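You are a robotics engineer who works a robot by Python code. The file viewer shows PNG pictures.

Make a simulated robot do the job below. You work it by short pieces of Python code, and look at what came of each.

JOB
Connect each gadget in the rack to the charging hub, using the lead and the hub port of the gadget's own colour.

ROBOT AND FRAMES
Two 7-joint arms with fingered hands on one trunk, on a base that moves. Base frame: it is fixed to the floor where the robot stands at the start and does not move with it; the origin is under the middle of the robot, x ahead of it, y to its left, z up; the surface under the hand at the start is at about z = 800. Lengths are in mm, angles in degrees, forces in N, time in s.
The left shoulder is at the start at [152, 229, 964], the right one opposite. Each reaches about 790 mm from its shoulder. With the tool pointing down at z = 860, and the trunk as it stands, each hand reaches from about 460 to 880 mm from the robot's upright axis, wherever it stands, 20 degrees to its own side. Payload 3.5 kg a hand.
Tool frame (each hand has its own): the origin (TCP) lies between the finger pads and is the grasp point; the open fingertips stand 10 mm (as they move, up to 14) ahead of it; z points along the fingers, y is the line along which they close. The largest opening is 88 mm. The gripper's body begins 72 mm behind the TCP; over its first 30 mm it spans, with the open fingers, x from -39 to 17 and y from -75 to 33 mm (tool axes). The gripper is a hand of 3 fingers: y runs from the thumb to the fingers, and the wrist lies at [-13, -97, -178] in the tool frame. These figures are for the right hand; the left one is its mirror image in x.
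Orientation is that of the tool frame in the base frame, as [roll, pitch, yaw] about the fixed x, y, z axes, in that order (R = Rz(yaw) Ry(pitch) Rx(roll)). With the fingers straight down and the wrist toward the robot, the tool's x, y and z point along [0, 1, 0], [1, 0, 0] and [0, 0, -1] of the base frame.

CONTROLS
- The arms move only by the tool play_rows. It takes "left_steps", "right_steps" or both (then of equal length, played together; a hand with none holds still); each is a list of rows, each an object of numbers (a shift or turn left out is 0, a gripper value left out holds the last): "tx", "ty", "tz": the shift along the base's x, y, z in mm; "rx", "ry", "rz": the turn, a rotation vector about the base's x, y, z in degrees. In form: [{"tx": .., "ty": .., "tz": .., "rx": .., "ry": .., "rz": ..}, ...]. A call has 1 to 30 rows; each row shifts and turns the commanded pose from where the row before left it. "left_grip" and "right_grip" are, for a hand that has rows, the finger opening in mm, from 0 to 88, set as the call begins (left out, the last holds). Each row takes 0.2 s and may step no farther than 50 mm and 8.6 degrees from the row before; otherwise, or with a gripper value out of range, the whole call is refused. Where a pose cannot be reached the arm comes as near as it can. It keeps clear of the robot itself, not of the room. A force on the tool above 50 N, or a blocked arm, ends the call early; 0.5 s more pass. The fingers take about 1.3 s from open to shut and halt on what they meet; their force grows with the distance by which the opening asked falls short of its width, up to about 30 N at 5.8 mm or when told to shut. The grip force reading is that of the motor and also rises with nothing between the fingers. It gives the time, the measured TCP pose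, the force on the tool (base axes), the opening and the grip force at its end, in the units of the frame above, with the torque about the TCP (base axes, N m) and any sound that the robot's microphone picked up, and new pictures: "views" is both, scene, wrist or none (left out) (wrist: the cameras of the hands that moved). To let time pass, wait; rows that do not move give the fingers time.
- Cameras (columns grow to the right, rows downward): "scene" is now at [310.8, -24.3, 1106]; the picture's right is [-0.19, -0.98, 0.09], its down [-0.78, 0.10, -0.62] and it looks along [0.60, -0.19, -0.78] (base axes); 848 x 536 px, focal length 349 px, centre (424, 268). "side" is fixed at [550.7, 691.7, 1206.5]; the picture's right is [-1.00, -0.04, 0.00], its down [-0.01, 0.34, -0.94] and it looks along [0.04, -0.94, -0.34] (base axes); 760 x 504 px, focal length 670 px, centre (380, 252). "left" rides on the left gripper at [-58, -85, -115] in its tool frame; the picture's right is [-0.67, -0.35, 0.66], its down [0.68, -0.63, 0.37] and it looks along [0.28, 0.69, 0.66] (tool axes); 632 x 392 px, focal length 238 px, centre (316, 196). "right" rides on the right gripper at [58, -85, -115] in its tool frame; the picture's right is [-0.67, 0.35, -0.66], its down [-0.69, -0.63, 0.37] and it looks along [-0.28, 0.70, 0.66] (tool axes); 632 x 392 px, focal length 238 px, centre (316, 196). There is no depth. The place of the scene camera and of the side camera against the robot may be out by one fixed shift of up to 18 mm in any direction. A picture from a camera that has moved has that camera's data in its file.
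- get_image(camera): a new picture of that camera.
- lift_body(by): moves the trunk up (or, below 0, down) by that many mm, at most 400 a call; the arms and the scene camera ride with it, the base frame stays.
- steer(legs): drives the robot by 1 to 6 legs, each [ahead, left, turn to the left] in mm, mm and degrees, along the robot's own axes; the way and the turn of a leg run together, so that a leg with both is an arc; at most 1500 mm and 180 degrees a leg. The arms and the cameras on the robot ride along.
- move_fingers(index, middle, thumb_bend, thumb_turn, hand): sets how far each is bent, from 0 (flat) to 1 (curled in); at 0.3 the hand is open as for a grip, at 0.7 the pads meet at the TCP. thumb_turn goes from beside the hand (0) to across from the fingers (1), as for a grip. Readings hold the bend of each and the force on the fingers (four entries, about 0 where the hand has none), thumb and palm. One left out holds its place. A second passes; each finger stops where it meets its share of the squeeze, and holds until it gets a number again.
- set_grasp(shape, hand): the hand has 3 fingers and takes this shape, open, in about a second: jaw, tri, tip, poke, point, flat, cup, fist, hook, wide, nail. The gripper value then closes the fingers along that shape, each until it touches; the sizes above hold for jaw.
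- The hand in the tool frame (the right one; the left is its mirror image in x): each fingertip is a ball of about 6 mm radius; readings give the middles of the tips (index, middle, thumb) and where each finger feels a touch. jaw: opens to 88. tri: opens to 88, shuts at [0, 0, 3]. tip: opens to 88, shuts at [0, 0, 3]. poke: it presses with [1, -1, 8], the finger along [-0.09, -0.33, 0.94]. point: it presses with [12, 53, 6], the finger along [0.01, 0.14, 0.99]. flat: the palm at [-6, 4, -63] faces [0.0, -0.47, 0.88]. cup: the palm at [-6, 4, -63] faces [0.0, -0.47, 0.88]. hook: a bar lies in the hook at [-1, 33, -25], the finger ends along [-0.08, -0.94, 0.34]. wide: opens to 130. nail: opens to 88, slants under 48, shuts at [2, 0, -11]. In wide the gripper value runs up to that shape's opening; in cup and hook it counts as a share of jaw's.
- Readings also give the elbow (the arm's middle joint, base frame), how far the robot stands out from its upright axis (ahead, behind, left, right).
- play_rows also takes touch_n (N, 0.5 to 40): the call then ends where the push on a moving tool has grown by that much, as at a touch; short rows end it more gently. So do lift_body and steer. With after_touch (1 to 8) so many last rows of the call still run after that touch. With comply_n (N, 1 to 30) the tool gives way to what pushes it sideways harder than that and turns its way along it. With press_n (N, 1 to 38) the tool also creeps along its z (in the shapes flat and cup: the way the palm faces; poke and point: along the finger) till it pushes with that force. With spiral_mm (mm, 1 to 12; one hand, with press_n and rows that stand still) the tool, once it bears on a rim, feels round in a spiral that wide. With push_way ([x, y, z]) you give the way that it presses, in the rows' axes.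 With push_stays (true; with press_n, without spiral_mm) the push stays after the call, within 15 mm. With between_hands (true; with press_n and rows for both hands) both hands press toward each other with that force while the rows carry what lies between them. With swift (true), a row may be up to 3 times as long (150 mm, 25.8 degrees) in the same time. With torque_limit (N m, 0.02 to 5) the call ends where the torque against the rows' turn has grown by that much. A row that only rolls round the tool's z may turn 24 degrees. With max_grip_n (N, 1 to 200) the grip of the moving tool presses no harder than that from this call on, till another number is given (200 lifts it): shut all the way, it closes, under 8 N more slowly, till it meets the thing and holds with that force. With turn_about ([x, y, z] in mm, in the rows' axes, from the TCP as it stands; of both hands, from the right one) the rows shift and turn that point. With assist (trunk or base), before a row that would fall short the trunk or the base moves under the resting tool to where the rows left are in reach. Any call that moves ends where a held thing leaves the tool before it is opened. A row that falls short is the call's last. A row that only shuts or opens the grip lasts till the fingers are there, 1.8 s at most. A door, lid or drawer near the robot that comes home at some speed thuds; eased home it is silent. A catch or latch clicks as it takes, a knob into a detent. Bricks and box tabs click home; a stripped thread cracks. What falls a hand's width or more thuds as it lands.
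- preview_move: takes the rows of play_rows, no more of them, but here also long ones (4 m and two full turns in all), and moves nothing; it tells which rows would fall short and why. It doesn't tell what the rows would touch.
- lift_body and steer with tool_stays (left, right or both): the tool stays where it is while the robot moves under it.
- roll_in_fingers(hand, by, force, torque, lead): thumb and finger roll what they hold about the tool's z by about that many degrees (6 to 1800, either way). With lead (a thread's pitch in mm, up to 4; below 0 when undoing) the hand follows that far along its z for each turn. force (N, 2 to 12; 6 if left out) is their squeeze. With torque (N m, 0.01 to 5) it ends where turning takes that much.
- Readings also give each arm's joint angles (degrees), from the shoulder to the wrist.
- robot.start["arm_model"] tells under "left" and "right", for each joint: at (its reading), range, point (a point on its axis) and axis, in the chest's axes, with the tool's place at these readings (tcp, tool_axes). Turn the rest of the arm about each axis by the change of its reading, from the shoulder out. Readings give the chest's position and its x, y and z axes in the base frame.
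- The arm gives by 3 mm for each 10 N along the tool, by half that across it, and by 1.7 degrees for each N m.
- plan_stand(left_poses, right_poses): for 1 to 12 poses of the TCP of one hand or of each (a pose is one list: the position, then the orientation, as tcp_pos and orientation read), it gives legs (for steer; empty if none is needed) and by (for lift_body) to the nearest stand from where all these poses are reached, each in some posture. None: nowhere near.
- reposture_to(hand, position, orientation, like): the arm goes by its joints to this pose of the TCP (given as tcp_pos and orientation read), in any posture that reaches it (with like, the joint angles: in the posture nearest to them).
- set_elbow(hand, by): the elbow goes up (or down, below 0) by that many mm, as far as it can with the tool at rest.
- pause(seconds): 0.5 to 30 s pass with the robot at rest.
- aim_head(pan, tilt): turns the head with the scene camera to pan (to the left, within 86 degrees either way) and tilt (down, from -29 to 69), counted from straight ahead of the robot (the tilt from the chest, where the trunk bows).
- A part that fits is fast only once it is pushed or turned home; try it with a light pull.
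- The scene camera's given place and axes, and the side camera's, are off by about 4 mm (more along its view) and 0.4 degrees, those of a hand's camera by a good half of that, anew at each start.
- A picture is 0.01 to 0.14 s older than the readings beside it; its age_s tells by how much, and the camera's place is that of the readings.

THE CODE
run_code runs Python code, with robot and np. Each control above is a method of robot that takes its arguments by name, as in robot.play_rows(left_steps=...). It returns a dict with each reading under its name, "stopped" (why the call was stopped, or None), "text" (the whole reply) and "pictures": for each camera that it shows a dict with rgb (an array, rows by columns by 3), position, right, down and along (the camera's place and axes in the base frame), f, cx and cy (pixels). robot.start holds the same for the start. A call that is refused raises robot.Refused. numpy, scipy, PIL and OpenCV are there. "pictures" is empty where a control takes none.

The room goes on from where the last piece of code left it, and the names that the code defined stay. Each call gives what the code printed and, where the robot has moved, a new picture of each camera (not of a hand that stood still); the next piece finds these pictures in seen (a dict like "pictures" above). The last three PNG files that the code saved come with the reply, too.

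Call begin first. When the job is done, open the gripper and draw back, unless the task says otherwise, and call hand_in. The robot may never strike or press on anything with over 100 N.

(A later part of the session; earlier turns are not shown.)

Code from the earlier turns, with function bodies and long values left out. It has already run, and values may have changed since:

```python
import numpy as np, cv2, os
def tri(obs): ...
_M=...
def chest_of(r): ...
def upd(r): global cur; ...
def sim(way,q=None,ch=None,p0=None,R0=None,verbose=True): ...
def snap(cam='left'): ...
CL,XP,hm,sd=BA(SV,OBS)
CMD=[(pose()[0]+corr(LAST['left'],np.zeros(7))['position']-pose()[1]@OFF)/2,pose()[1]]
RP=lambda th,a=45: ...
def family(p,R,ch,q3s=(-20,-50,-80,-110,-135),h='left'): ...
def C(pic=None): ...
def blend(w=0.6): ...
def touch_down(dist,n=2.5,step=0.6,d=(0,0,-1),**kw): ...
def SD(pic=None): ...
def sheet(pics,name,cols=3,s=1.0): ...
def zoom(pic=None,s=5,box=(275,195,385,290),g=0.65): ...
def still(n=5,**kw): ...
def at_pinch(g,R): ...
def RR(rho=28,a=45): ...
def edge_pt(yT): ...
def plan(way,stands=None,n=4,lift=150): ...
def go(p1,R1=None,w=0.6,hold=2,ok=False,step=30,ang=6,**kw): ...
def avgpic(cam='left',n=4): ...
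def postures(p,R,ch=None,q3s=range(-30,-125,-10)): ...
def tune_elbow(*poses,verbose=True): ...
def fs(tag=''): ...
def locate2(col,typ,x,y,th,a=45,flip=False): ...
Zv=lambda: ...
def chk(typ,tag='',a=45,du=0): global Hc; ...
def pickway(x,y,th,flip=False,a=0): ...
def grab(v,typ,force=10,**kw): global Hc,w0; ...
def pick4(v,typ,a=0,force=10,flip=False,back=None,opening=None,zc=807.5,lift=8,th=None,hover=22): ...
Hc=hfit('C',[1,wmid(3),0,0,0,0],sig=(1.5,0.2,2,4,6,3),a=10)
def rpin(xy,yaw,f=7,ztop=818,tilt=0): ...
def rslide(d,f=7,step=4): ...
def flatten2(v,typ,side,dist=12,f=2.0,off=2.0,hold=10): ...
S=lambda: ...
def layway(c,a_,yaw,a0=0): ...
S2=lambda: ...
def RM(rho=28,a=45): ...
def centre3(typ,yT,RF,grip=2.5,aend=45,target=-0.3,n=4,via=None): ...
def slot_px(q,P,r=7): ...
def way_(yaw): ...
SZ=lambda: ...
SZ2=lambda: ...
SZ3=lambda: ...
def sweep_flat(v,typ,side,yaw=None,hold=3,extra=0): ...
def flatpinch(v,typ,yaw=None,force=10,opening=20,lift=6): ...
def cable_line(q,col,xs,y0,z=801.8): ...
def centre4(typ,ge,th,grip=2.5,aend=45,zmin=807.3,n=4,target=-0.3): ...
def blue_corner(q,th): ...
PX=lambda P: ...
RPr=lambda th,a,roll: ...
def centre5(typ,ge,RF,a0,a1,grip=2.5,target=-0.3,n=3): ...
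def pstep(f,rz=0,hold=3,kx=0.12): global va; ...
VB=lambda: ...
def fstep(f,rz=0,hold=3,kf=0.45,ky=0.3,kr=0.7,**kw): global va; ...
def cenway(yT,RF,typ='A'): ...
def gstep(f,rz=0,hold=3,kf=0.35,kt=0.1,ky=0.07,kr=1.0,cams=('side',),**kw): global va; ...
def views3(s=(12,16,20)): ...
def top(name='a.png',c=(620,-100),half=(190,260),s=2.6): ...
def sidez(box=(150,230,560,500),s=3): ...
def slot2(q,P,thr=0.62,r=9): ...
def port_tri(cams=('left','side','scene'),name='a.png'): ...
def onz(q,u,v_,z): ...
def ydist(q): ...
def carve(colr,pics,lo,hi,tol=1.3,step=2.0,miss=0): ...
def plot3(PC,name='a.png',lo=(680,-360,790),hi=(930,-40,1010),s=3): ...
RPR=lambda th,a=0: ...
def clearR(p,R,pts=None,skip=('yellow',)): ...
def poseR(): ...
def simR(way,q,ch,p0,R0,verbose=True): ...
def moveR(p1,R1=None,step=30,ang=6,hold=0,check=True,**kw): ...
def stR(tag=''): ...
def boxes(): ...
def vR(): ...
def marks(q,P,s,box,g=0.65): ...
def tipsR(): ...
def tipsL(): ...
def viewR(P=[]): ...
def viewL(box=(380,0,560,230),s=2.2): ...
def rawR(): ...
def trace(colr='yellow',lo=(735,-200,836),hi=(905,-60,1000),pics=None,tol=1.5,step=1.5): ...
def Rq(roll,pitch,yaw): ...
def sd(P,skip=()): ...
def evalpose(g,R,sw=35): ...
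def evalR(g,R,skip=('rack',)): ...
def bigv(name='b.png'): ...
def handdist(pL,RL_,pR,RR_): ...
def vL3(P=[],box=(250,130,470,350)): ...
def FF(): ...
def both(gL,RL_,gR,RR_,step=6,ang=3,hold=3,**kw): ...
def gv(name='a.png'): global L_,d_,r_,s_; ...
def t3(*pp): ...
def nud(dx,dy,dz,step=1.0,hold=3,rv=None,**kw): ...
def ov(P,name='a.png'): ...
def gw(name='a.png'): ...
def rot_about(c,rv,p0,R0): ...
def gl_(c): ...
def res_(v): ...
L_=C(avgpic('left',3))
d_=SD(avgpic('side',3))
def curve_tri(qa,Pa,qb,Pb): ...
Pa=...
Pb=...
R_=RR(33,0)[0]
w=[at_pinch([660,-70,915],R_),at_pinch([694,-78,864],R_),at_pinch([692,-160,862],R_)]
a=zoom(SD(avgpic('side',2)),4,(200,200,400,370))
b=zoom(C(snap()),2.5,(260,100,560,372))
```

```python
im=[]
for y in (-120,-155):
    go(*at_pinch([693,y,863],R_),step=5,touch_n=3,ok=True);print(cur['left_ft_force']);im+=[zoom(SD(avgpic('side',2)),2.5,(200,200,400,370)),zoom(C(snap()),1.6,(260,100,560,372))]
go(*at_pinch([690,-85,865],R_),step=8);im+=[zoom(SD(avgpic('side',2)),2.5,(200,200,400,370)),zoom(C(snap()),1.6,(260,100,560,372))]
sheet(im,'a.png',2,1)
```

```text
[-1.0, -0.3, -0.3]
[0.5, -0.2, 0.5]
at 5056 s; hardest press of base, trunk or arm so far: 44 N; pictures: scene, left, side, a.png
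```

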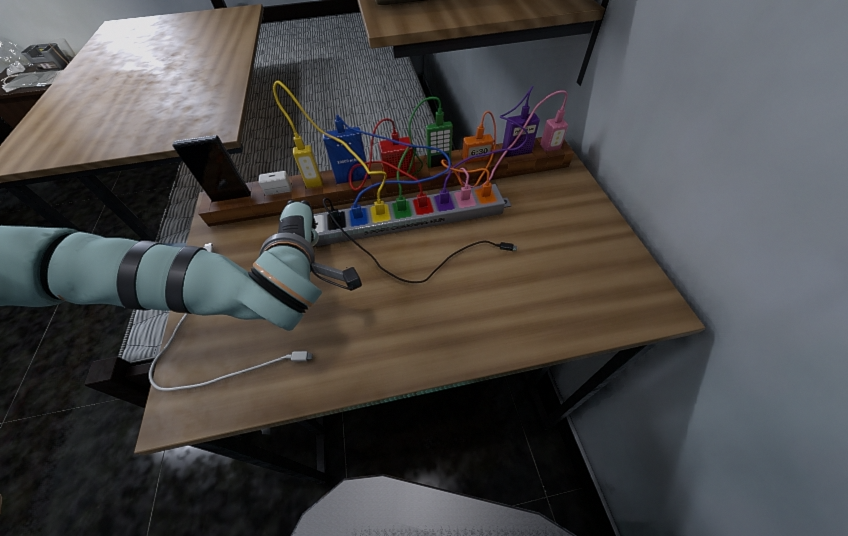

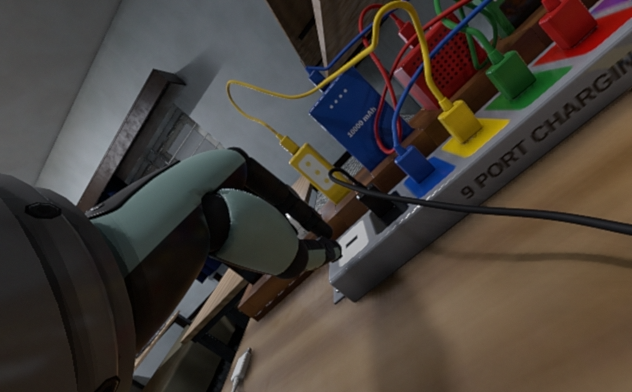

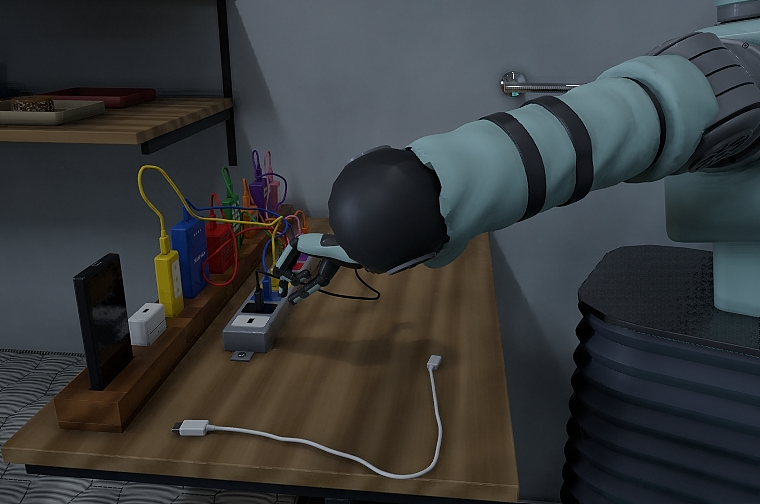

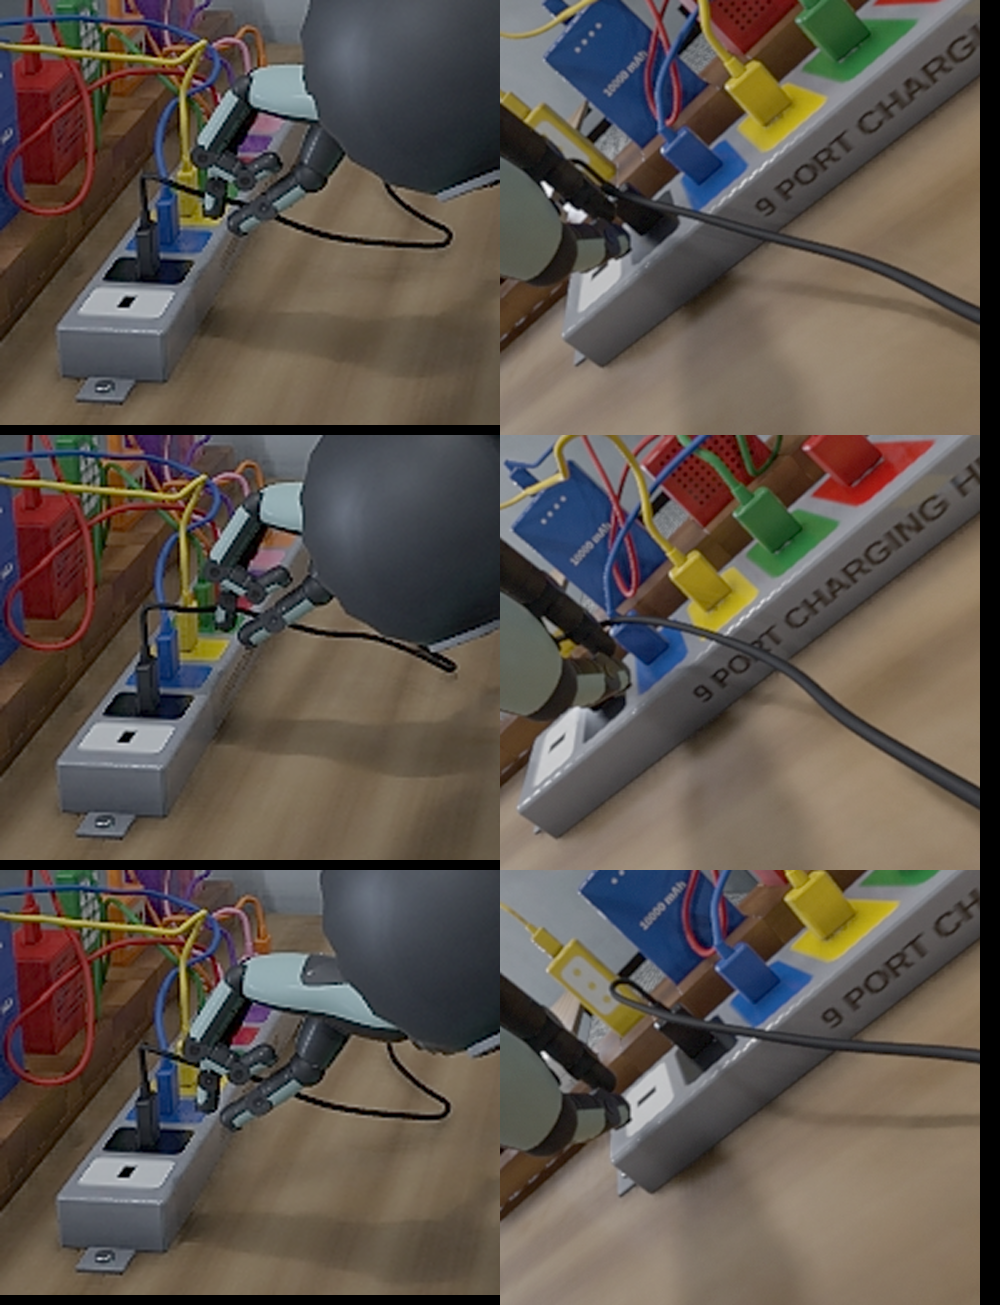

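```python
go(*at_pinch([660,-60,930],RR(15,0)[0]),step=15)
col,typ,port='white','A','hwhite'
d_=SD(avgpic('side',2));print(onz(d_,181,428,805),onz(d_,207,427,805))
w=pickway(772,123,0,flip=True)+[at_pinch([740,100,818],RP(150,0)),at_pinch([700,60,818],RP(120,0)),at_pinch([660,20,815],RP(95,0))]
plan(w,stands=['here'])
plan(w,stands=[(x,y,h) for x in (100,120,140) for y in (-140,-100,-60) for h in (-28,-35,-45)],n=8)
plan(pickway(660,7,275)+cenway(-25,RR),stands=['here']);
```

```text
[766.26 116.66 805.  ] [740.55 113.73 805.  ]
   (54, 'here', array([ 59.,  93., -75.,  72., -52.,  71.,  70.]), array([ 75.,  74., -88.,  81., -88., 106.,  13.]))
   (57, (100, -60, -28), array([ 63.,  88., -75.,  71., -55.,  69.,  76.]), array([ 79.,  67., -90.,  74., -87., 107.,  14.]))
   (56, (100, -100, -28), array([ 61.,  90., -75.,  67., -53.,  73.,  69.]), array([ 77.,  72., -89.,  76., -88., 108.,  11.]))
   (55, (100, -140, -28), array([ 59.,  91., -75.,  62., -52.,  79.,  61.]), array([ 75.,  77., -89.,  77., -89., 109.,   6.]))
   (55, (120, -60, -28), array([ 62.,  92., -75.,  78., -54.,  65.,  79.]), array([ 78.,  69., -88.,  81., -86., 104.,  19.]))
   (53, (120, -100, -28), array([ 59.,  94., -75.,  75., -51.,  69.,  71.]), array([ 75.,  75., -87.,  83., -87., 105.,  15.]))
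   (53, (140, -60, -28), array([ 38.,  91., -45.,  84., -66.,  67.,  86.]), array([ 65.,  70., -68.,  87., -99., 111.,  23.]))
   (52, (120, -140, -28), array([ 56.,  95., -75.,  70., -49.,  74.,  63.]), array([ 73.,  79., -86.,  84., -89., 106.,  11.]))
   (52, (140, -100, -28), array([ 35.,  94., -45.,  81., -61.,  70.,  78.]), array([ 61.,  75., -66.,  89., -99., 112.,  19.]))
   (3, 'here', array([ 37.,  90., -45., 132.,  67., -92., 124.]), array([ 20.,  77., -46., 114., -38., -38., 169.]))
at 5057 s; hardest press of base, trunk or arm so far: 44 N; pictures: scene, left, side
```

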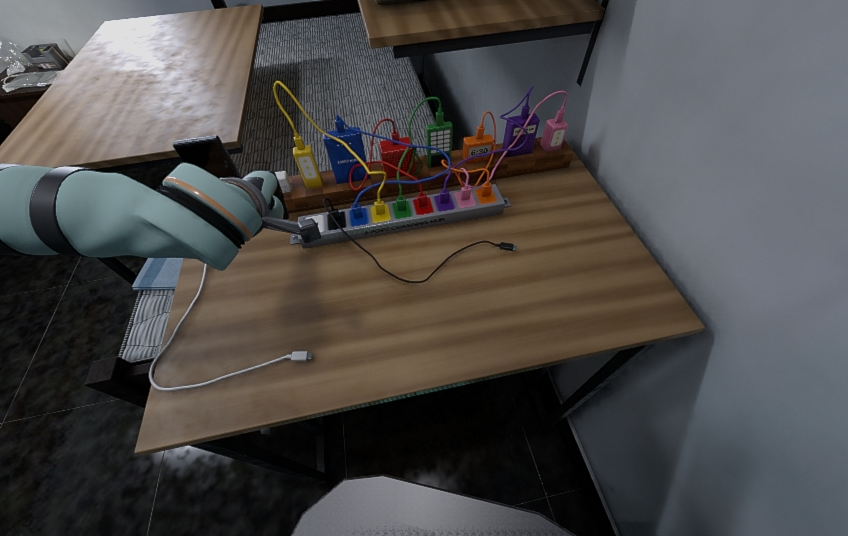

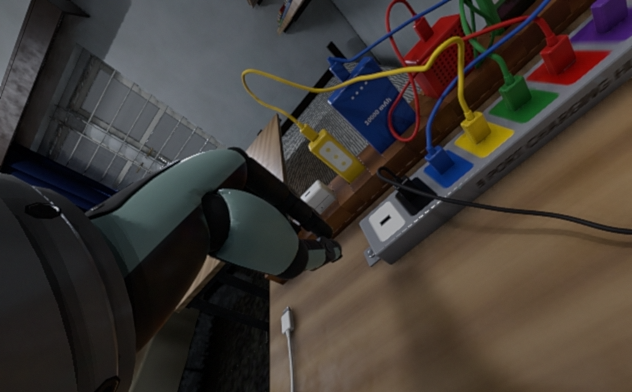

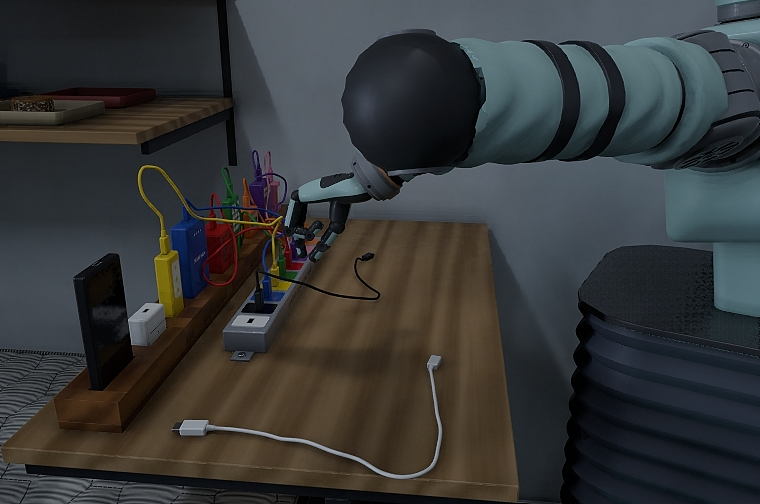

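```python
print(_M['left']['rg'],cur['left_joint angles'])
w0=[at_pinch([680,20,920],RP(225,0)),at_pinch([720,100,890],RP(185,0))]
w=pickway(766,116,5,flip=True)+[at_pinch([740,100,818],RP(155,0)),at_pinch([700,60,818],RP(125,0)),at_pinch([660,20,815],RP(95,0))]
sim(w0+w)
```

```text
[[ -66.  170.]
 [ -23.  147.]
 [-147.  147.]
 [   2.  144.]
 [-164.  164.]
 [-164.  164.]
 [-172.  172.]] [67.7, 85.7, -67.9, 141.1, 63.8, -105.8, 137.1]
   [680.  20. 923.] q [ 64. 109. -71. 123.  91. -37.  34.] err 0.2 elb [ 458.  308. 1209.] (100.1, 'hub', 'h12')
   [720. 100. 893.] q [ 58. 103. -73.  91. 161. -59. -63.] err 0.2 elb [ 480.  300. 1183.] (96.0, 'table', 'h12')
   [753.05 114.87 860.5 ] q [ 50.  94. -64.  77. 161. -65. -65.] err 0.2 elb [ 501.  288. 1143.] (63.5, 'table', 'h12')
   [753.05 114.87 810.5 ] q [ 47.  89. -64.  73. 160. -61. -71.] err 0.2 elb [ 509.  281. 1116.] (13.5, 'table', 'h12')
   [740. 100. 821.] q [ 51.  81. -59.  64. 161. -91. -78.] err 0.2 elb [ 530.  254. 1092.] (13.5, 'table', 'h12')
   [700.  60. 821.] q [  56.   77.  -61.   71.  159. -106.  -84.] err 0.2 elb [ 545.  233. 1086.] (13.5, 'table', 'h12')
   [660.  20. 818.] q [  60.   71.  -63.   80.  155. -118.  -88.] err 0.2 elb [ 559.  206. 1079.] (13.5, 'table', 'h12')
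at 5057 s; hardest press of base, trunk or arm so far: 44 N; pictures: none, as the robot has not moved
```

```python
for ps in [w0[0],w[1],w[2],w[4]]:
    print('---')
    for mg,q,pts in family(*ps,chest_of(cur),q3s=(-45,-60,-75,-90,-105,-120)): print(round(mg),q.round().astype(int),pts[3].round())
```

```text
---
6 [  40  108  -45  122 -107   38 -166] [ 457.  310. 1205.]
22 [ 40 108 -45 122  92 -38  34] [ 457.  310. 1205.]
7 [  54  109  -60  123 -108   37 -165] [ 458.  309. 1208.]
21 [ 54 109 -60 123  92 -37  34] [ 458.  309. 1208.]
7 [  68  109  -75  123 -108   37 -165] [ 458.  308. 1210.]
21 [ 68 109 -75 123  91 -37  34] [ 458.  308. 1210.]
7 [  82  109  -90  123 -109   36 -165] [ 459.  307. 1212.]
21 [ 82 109 -90 123  90 -36  34] [ 459.  307. 1212.]
7 [  97  109 -105  123 -110   36 -165] [ 459.  306. 1214.]
21 [  97  109 -105  123   89  -36   34] [ 459.  306. 1214.]
8 [ 111  109 -120  123 -110   35 -164] [ 459.  305. 1216.]
21 [ 111  109 -120  123   88  -35   34] [ 459.  305. 1216.]
---
62 [ 35  85 -45  73 -65  66  81] [ 500.  288. 1091.]
13 [ 35  85 -45  73 151 -66 -63] [ 500.  288. 1091.]
59 [ 44  88 -60  73 -55  62  77] [ 507.  283. 1111.]
6 [ 44  88 -60  73 158 -62 -69] [ 507.  283. 1111.]
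57 [ 54  90 -75  73 -47  59  74] [ 514.  276. 1127.]
-1 [ 54  90 -75  73 165 -59 -74] [ 514.  276. 1127.]
57 [ 64  90 -90  73 -39  57  70] [ 520.  268. 1141.]
-8 [ 64  90 -90  73 172 -57 -80] [ 520.  268. 1141.]
42 [  75   90 -105   73  -30   56   65] [ 527.  259. 1154.]
-15 [  75   90 -105   73  179  -56  -85] [ 527.  259. 1154.]
27 [  85   88 -120   73  -21   55   60] [ 534.  247. 1166.]
-8 [  85   88 -120   73 -172  -55  -91] [ 534.  247. 1166.]
---
62 [ 44  78 -45  64 -83  96  49] [ 525.  257. 1072.]
9 [ 44  78 -45  64 155 -96 -73] [ 525.  257. 1072.]
62 [ 51  81 -60  64 -72  91  48] [ 531.  254. 1094.]
2 [ 51  81 -60  64 162 -91 -78] [ 531.  254. 1094.]
62 [ 60  83 -75  64 -63  87  46] [ 537.  248. 1112.]
-4 [ 60  83 -75  64 168 -87 -84] [ 537.  248. 1112.]
57 [ 69  83 -90  64 -54  84  43] [ 543.  240. 1129.]
-10 [ 69  83 -90  64 174 -84 -89] [ 543.  240. 1129.]
42 [  78   83 -105   64  -46   81   40] [ 549.  229. 1144.]
-15 [  78   83 -105   64 -179  -81  -94] [ 549.  229. 1144.]
27 [  86   81 -120   64  -36   79   35] [ 556.  216. 1158.]
-7 [  86   81 -120   64 -171  -79  -99] [ 556.  216. 1158.]
---
32 [  50   66  -45   80 -122  132    7] [ 549.  208. 1041.]
10 [  50   66  -45   80  154 -132  -77] [ 549.  208. 1041.]
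43 [  58   71  -60   80 -108  121   11] [ 557.  207. 1072.]
9 [  58   71  -60   80  155 -121  -86] [ 557.  207. 1072.]
52 [ 67  73 -75  80 -96 112  13] [ 564.  201. 1100.]
7 [  67   73  -75   80  157 -112  -94] [ 564.  201. 1100.]
57 [ 77  74 -90  81 -86 105  13] [ 570.  191. 1125.]
4 [  77   74  -90   81  160 -105 -101] [ 570.  191. 1125.]
42 [  86   73 -105   80  -77   98   12] [ 575.  177. 1148.]
0 [  86   73 -105   80  164  -98 -108] [ 575.  177. 1148.]
27 [  95   71 -120   80  -66   93   10] [ 579.  159. 1170.]
-5 [  95   71 -120   80  169  -93 -115] [ 579.  159. 1170.]
at 5057 s; hardest press of base, trunk or arm so far: 44 N; pictures: none, as the robot has not moved
```

```python
go(*w0[0],step=20,ang=6,left_grip=24,max_grip_n=200)
go(*at_pinch([715,95,890],RP(192,0)),step=15,ang=5)
tune_elbow(*w)
v,ims=locate2(col,typ,767,116,5,a=0,flip=True);print(v,cur['left_joint angles'])
sheet(ims,'a.png',3)
```

```text
elbow: q3 -40 score 9 dz -23 [ 28 104 -40  95 154 -53 -53] 1180
detect 0.88 [766.1 115.7] 0
fit6 [765.62 115.34 804.06  -1.35   3.53  -0.98] sd [0.05 0.14 0.25 0.22 0.35 0.53] shifts [-0.3   0.07  0.36 -0.67  2.62  1.01]
[765.62 115.34 804.06  -1.35   3.53  -0.98] [43.3, 82.0, -41.6, 61.1, 151.4, -81.2, -56.6]
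at 5064 s; hardest press of base, trunk or arm so far: 44 N; pictures: scene, left, side, a.png
```

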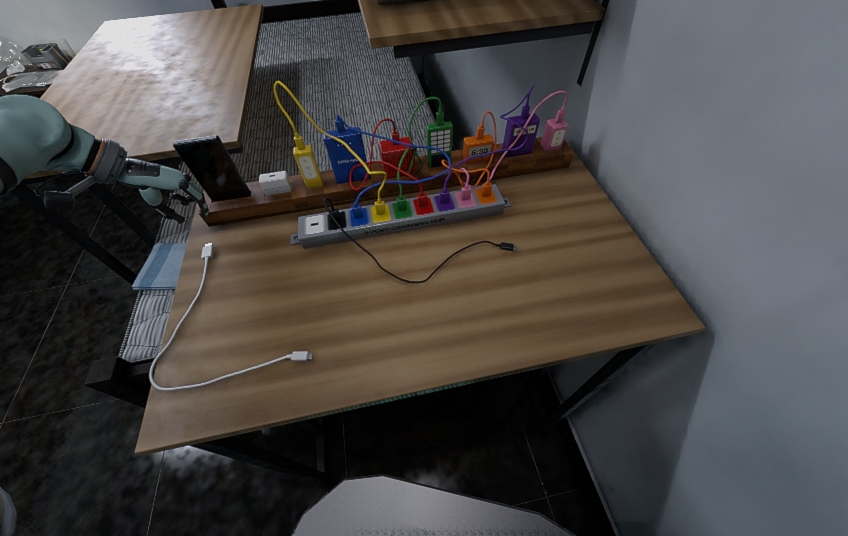

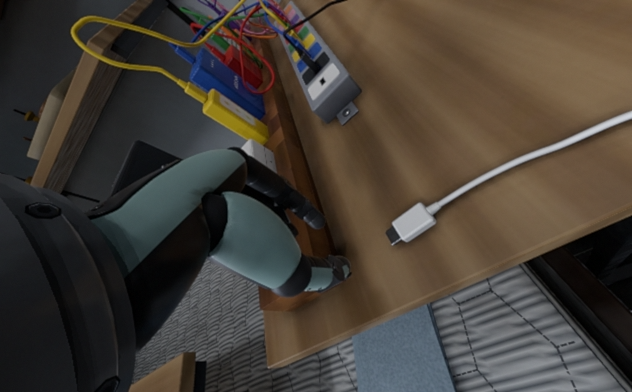

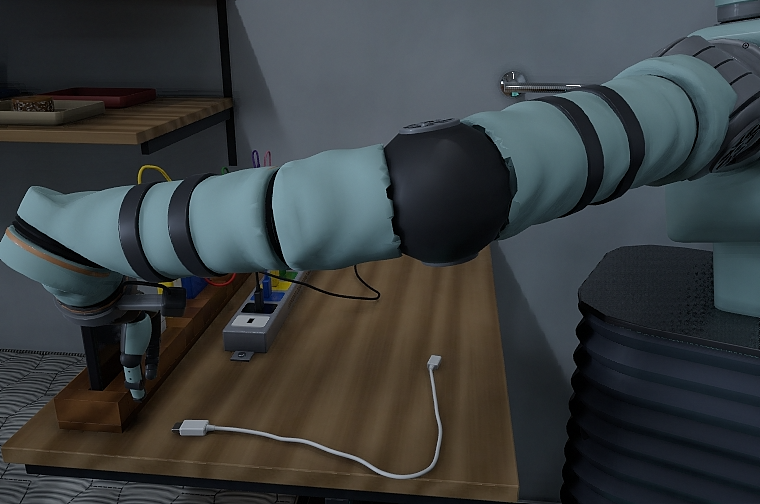

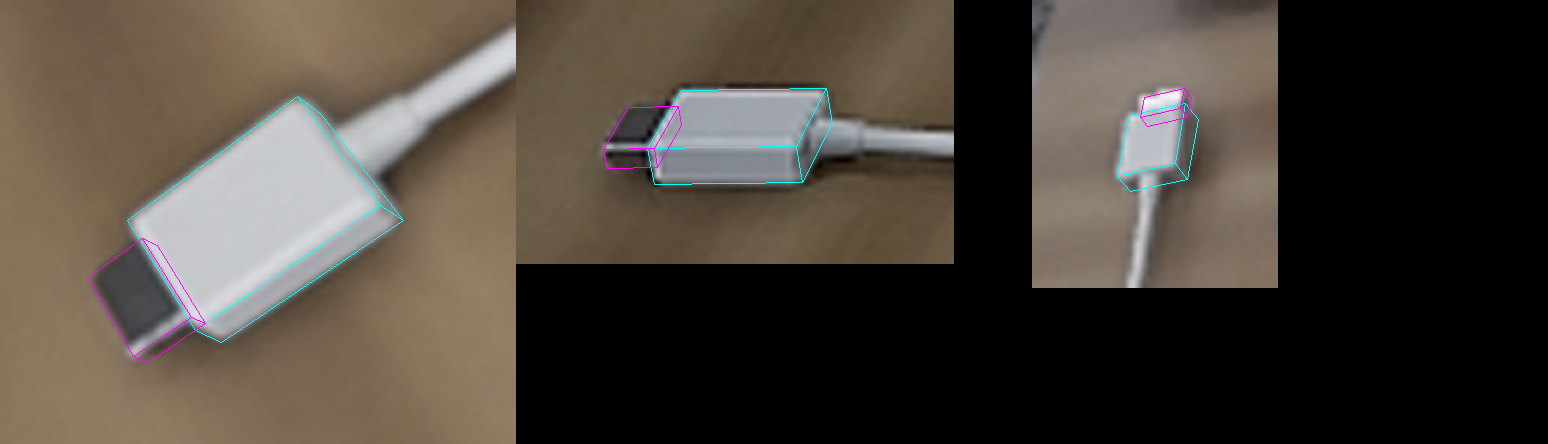

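```python
pick4(v,typ,a=0,flip=True,force=10,opening=24,back=11.5)
w=[at_pinch([738,82,816],RP(155,0)),at_pinch([703,35,816],RP(122,0)),at_pinch([662,-8,815],RP(88,0))]
sim(w);im=[Zv()]
for p_,R_ in w:
    go(p_,R_,step=8,ang=4);fs('turn');im.append(Zv())
print(cur['left_joint angles'])
sheet(im,'a.png',4)
```

```text
down: pinch z 806.8 [0.09, 0.14, 2.19] [0.1, 0.1, 0.0, 0.1, 2.3, 0.1]
shut t 5076.1 ff 11.3 9.1 gf 9.9 w 13.0 tips [1.0, 12.1, 3.5] [0.0, -13.5, 1.9] bend [0.64, 1.0, 0.64, 1.0]
lifted t 5077.4 ff 8.9 9.0 gf 9.9 w 12.7 tips [1.0, 12.1, 3.5] [0.0, -13.5, 1.9] bend [0.64, 1.0, 0.64, 1.0]
   [738.  82. 819.] q [ 42.  75. -39.  66. 151. -97. -68.] err 0.0 elb [ 524.  253. 1059.] (19.7, 'table', 'h12')
   [703.  35. 819.] q [  50.   69.  -45.   69.  153. -117.  -74.] err 0.0 elb [ 547.  215. 1050.] (12.3, 'black', 'fore')
   [662.  -8. 818.] q [  57.   63.  -52.   78.  155. -133.  -79.] err 0.0 elb [ 562.  180. 1044.] (12.3, 'black', 'fore')
turn t 5079.3 ff 8.9 8.9 gf 9.9 w 12.7 tips [1.0, 12.1, 3.5] [0.0, -13.5, 1.9] bend [0.64, 1.0, 0.64, 1.0]
!!! arm clearance (14.8, 'black', 'fore') [548.2, 219.3, 1049.1]
turn t 5082.1 ff 8.8 8.8 gf 9.2 w 12.7 tips [1.0, 12.1, 3.5] [0.0, -13.5, 1.9] bend [0.64, 1.0, 0.64, 1.0]
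turn t 5084.9 ff 8.8 8.8 gf 9.9 w 12.3 tips [1.0, 12.1, 3.5] [1.1, -12.5, 2.0] bend [0.64, 1.0, 0.64, 1.0]
[56.0, 63.7, -50.7, 79.2, 154.9, -133.4, -78.1]
at 5085 s; hardest press of base, trunk or arm so far: 44 N; pictures: scene, left, side, a.png
```

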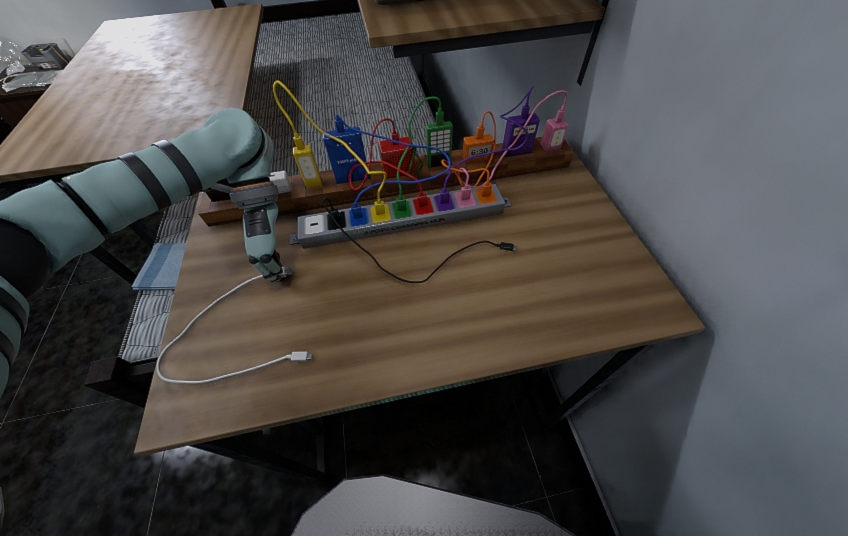

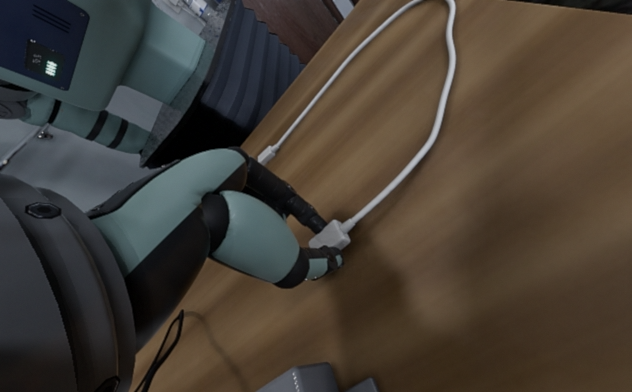

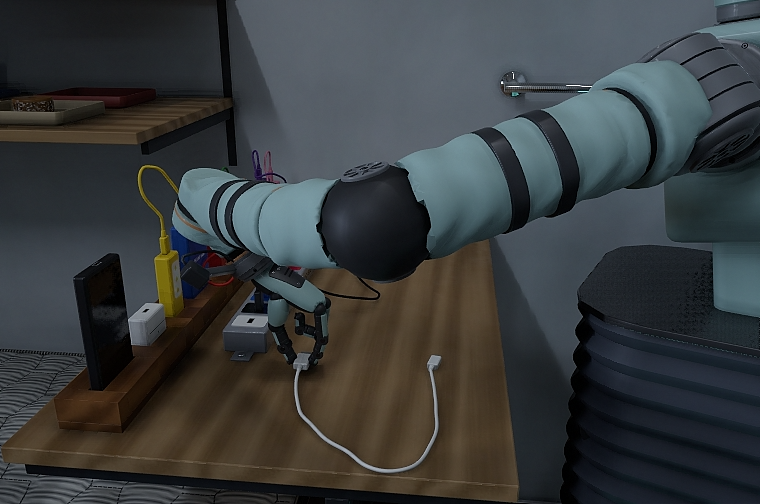

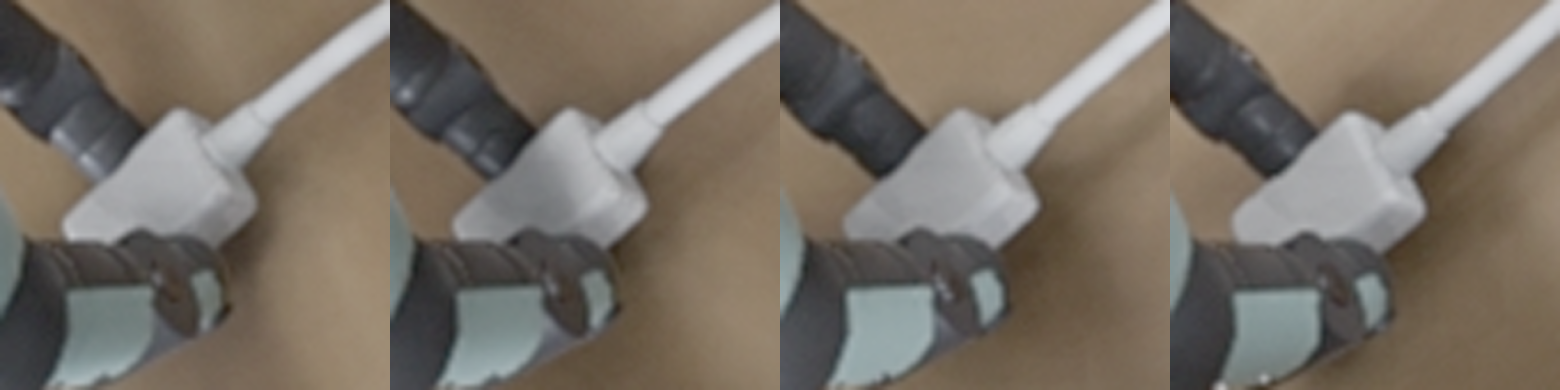

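```python
go(*at_pinch([635,-40,814],RP(83,0)),step=8,ang=4)
touch_down(8,n=1.5,step=0.8);still(4,left_grip=0,max_grip_n=2.5);still(5,left_grip=27,max_grip_n=200);blend(0.8)
go(CMD[0]+[0,0,20],step=5);go(CMD[0]+[0,0,50],step=12)
w=[at_pinch([600,-30,890],RP(130,0)),at_pinch([600,-30,890],RP(180,0)),at_pinch([610,-30,885],RP(225,0)),at_pinch([630,-10,870],RP(262,0))]
sim(w)
```

```text
[600. -30. 893.] q [ 52.  84. -48. 107. 151. -90. -58.] err 0.3 elb [ 528.  261. 1113.] (77.6, 'hub', 'h11')
   [600. -30. 893.] q [ 42. 100. -48. 124. 124. -44. -26.] err 0.3 elb [ 482.  303. 1168.] (77.6, 'hub', 'h11')
   [610. -30. 888.] q [ 41. 101. -49. 137.  65. -49.  67.] err 0.3 elb [ 479.  305. 1171.] (77.6, 'hub', 'h11')
   [630. -10. 873.] q [ 42.  91. -49. 139.  65. -87. 117.] err 0.3 elb [ 502.  290. 1129.] (70.6, 'hub', 'h12')
at 5095 s; hardest press of base, trunk or arm so far: 44 N; pictures: scene, left, side
```

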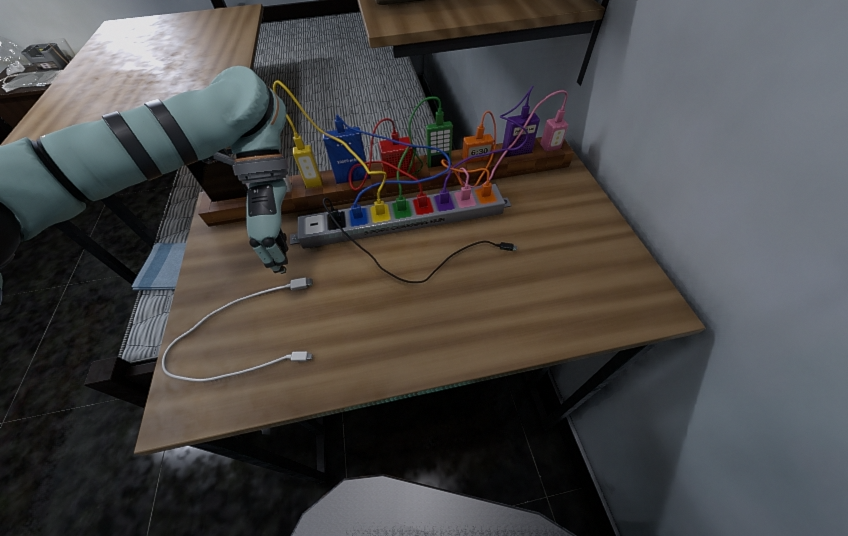

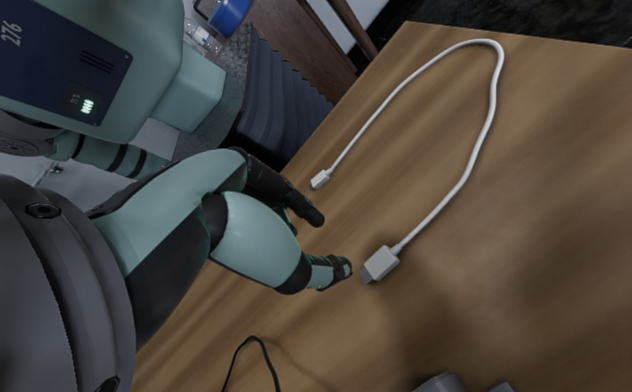

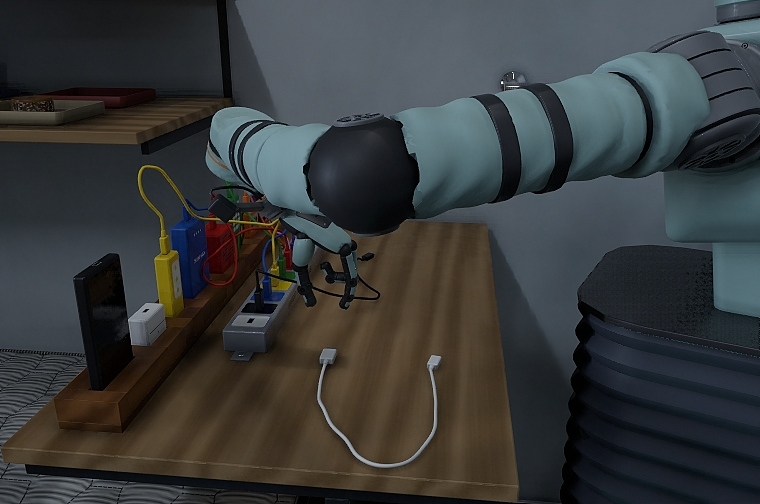

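```python
for p_,R_ in w[:3]: go(p_,R_,step=20,ang=7)
d_=SD(avgpic('side',2));print(onz(d_,330,352,805),onz(d_,326,361,805))
v,ims=locate2(col,typ,630,-52,262,a=0);print(v,cur['left_joint angles'])
sheet(ims,'a.png',3)
```

```text
[633.9  -51.67 805.  ] [636.19 -28.64 805.  ]
detect 0.95 [635.7 -52.1] 267
fit6 [634.68 -52.19 804.19 265.59   0.25   3.14] sd [0.22 0.05 0.38 0.27 0.47 0.45] shifts [-0.41 -0.3   0.52 -0.37  1.81  0.07]
[634.68 -52.19 804.19 265.59   0.25   3.14] [31.3, 90.9, -40.0, 136.7, 62.1, -83.9, 112.9]
at 5103 s; hardest press of base, trunk or arm so far: 44 N; pictures: scene, left, side, a.png
```

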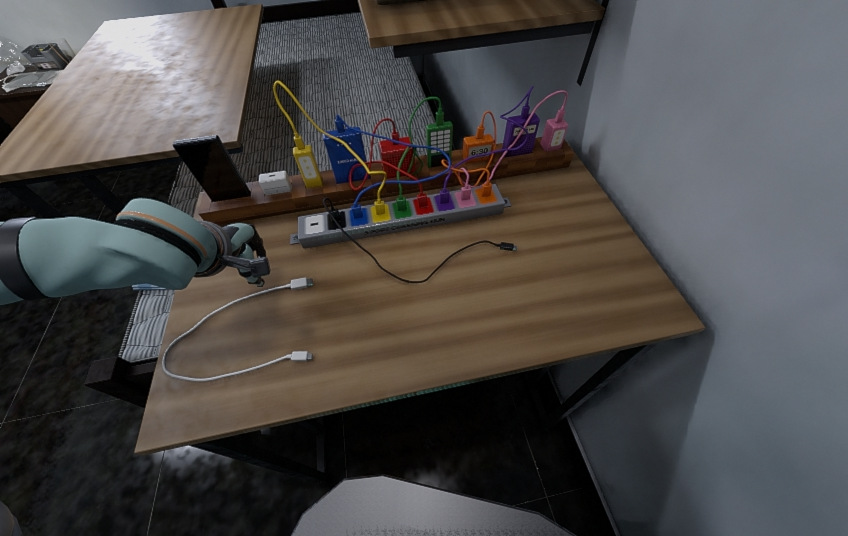

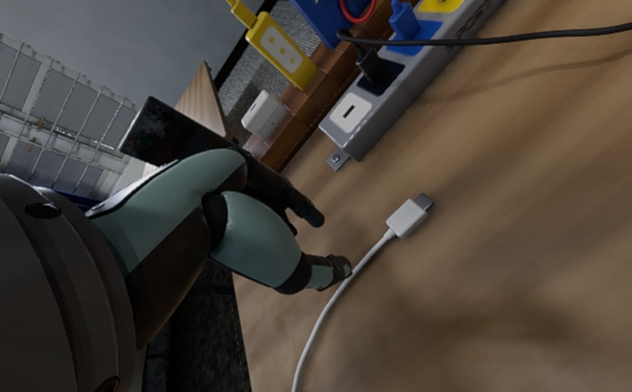

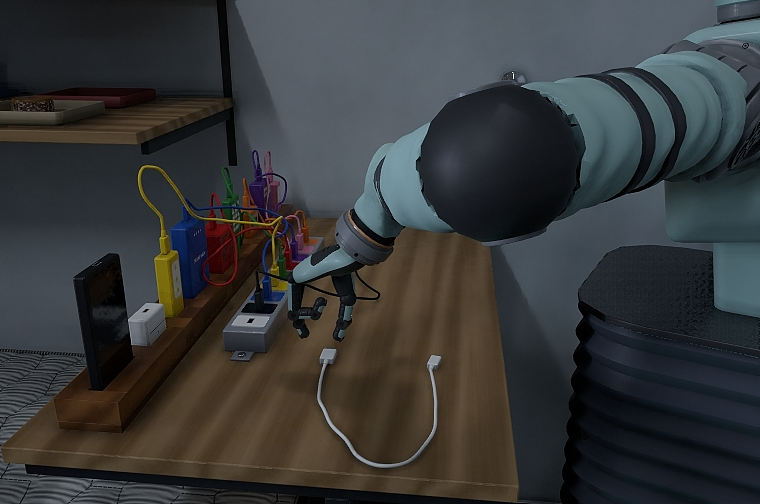

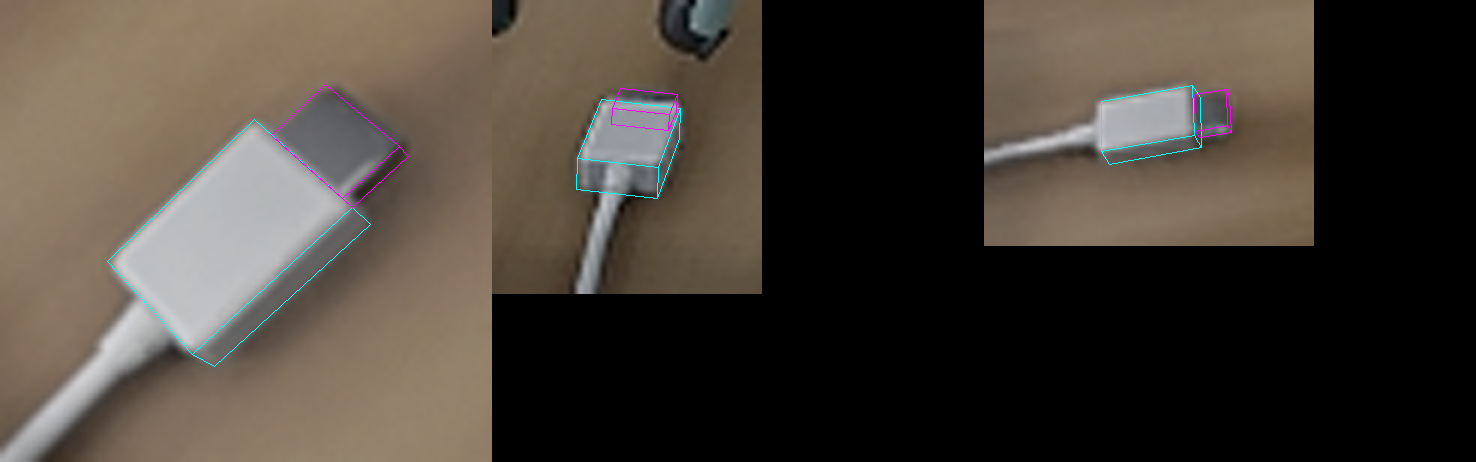

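```python
grab(v,'A',force=10,opening=23);im=[Zv()]
yT=-32
go(*at_pinch([665,-70,850],RR(14,0)[0]),step=10,ang=4);chk('A','via',0);im.append(Zv())
cw=cenway(yT,RR);cw[2]=at_pinch(edge_pt(yT)+RR()[1]*4,RR(28,43)[0])
for ps in [tuple(CMD),cw[1],cw[2]]:
    print('---')
    for s,q,z in postures(*ps,q3s=range(-20,-80,-10)): print(round(s),np.round(q).astype(int),round(z))
sim(cw);print(cur['left_joint angles'],cur['left_elbow'])
sheet(im,'a.png',2)
```

```text
down: pinch z 807.1 [0.44, -0.13, 1.39] [0.1, 0.0, 0.0, 0.1, 1.5, 0.0]
shut t 5112.8 ff 11.2 9.8 gf 9.7 w 12.6 tips [-1.5, 12.5, 3.1] [-0.1, -13.3, 1.6] bend [0.64, 1.0, 0.64, 1.0]
lifted t 5113.9 ff 8.9 8.9 gf 10.1 w 12.0 tips [-1.5, 12.5, 3.1] [-1.0, -13.3, 1.9] bend [0.64, 1.0, 0.64, 1.0]
hand [ 1.4 -0.2 -1.8 -0.5  0.4 -0.1] [[-1.5, 12.5, 3.1], [7.0, -2.1, -48.2], [-1.0, -13.3, 1.9]]
via t 5116.3 ff 9.0 gf 10.1 w 12.0 hand [ 1.3 -0.3 -1.3 -5.6 -1.4  0.4] tips [-1.5, 12.5, 3.1] [-1.0, -13.3, 1.9]
---
-27 [  21   45  -20  131   41 -115  100] 905
-3 [  27   57  -30  131   45 -113  113] 954
18 [  34   65  -40  131   48 -110  121] 996
35 [  41   70  -50  132   49 -108  128] 1030
39 [  49   73  -60  132   50 -105  133] 1059
35 [  58   76  -70  132   50 -103  137] 1084
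---
-44 [ 17  36 -20 122   9 -92  88] 872
-24 [ 22  48 -30 123  15 -97 103] 913
-4 [  29   56  -40  123   20 -100  114] 952
13 [  36   62  -50  123   24 -102  124] 986
28 [  44   66  -60  124   27 -103  132] 1015
34 [  52   69  -70  124   30 -104  138] 1041
---
-5 [  5  59 -20 114 -14 -27 121] 950
13 [ 10  67 -30 115 -25 -32 142] 985
16 [ 17  73 -40 115 -30 -37 156] 1013
7 [ 23  77 -50 115 -32 -42 165] 1036
0 [ 31  80 -60 116 -33 -46 172] 1054
-6 [ 39  82 -70 116 -34 -50 178] 1070
   [701.14 -83.57 847.08] q [  39.   64.  -53.  125.   27. -105.  127.] err 0.0 elb [523. 226. 999.] (26.8, 'hub', 'h12')
   [705.82 -83.92 838.25] q [  39.   64.  -54.  124.   25. -103.  127.] err 0.2 elb [523. 224. 997.] (18.0, 'hub', 'h12')
   [707.29 -81.97 835.77] q [ 21.  76. -46. 115. -32. -40. 162.] err 0.2 elb [ 476.  295. 1028.] (8.4, 'hub', 'h10')
[39.3, 69.2, -47.1, 132.2, 49.6, -108.1, 126.4] [523.1, 237.3, 1026.4]
at 5116 s; hardest press of base, trunk or arm so far: 44 N; pictures: scene, left, side, a.png
```

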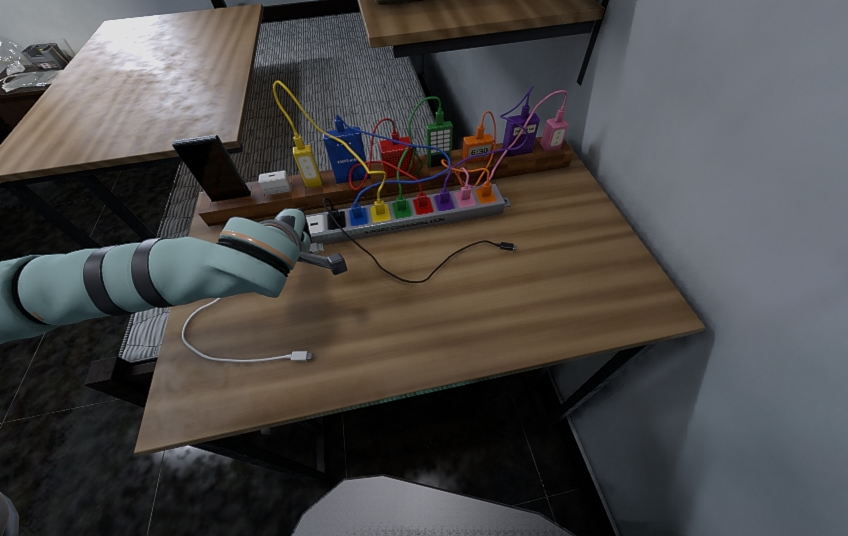

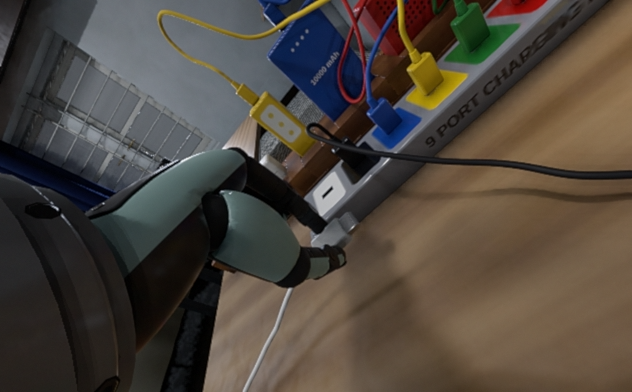

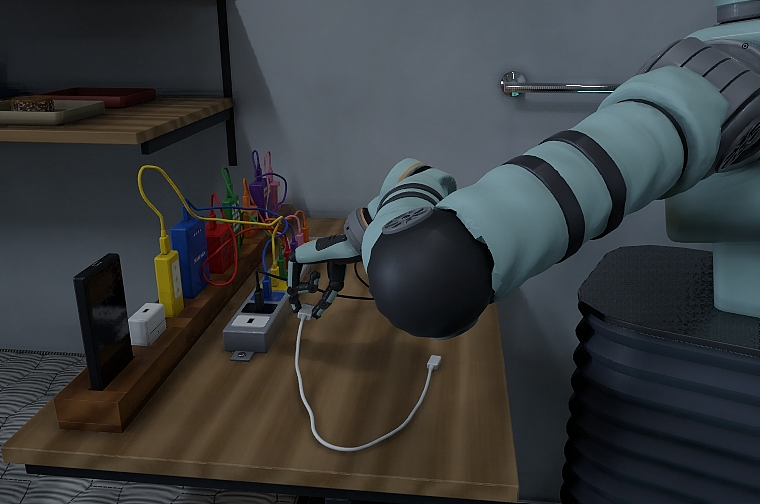

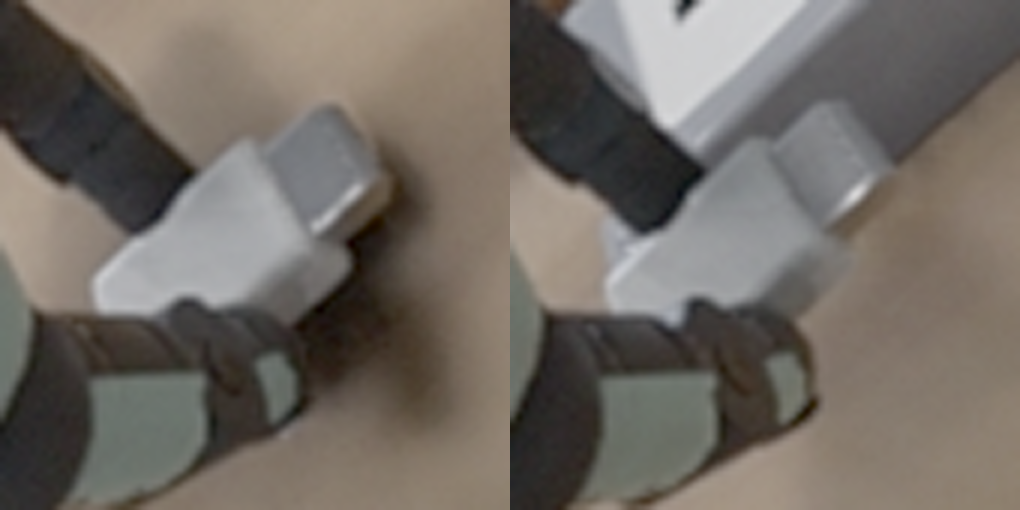

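```python
Hc['v']=np.array([0.8,-0.3,-2.6,-3,0,0.])
ims=centre3('A',yT,RR,aend=43,target=-1.2)
print(cur['left_joint angles'])
sheet(ims,'a.png',3)
```

```text
over t 5117.5 ff 8.9 gf 10.2 w 12.0 hand [ 1.2 -0.3 -1.9 -4.4  0.2  2.2] tips [-1.5, 12.5, 3.1] [-1.0, -13.3, 1.9]
contact at 1.9 True
loose t 5121.6 ff 3.1 gf 2.9 w 11.7 hand [ 1.6 -0.2 -1.6 -6.1  0.7  0.5] tips [0.0, 12.2, 3.3] [-1.3, -14.0, 2.8]
a 10 F 1.6 t 5122.9 ff 3.3 gf 3.5 w 12.2 hand [ 1.1 -0.2 -1.7 -4.8 -0.7 -2.3] tips [-1.0, 12.0, 4.5] [-0.4, -13.9, 3.3]
a 21 F 1.8 t 5124.2 ff 3.4 gf 2.1 w 12.2 hand [ 1.2 -0.3 -0.7 -3.7  3.4 -0.3] tips [-1.0, 12.0, 4.5] [-0.4, -13.9, 3.3]
a 32 F 1.1 t 5125.5 ff 3.1 gf 2.2 w 12.1 hand [ 1.9 -0.3 -0.2 -3.6  0.1  1.6] tips [0.9, 12.1, 4.7] [-1.0, -14.2, 2.6]
a 43 F 0.3 t 5126.8 ff 2.4 gf 2.4 w 12.0 hand [ 1.1 -0.3  0.3 -2.9 -1.5  0.4] tips [0.6, 11.9, 2.8] [-1.0, -14.2, 2.6]
[16.9, 74.6, -40.8, 115.7, -30.8, -37.7, 157.8]
at 5127 s; hardest press of base, trunk or arm so far: 44 N; pictures: scene, left, side, a.png
```

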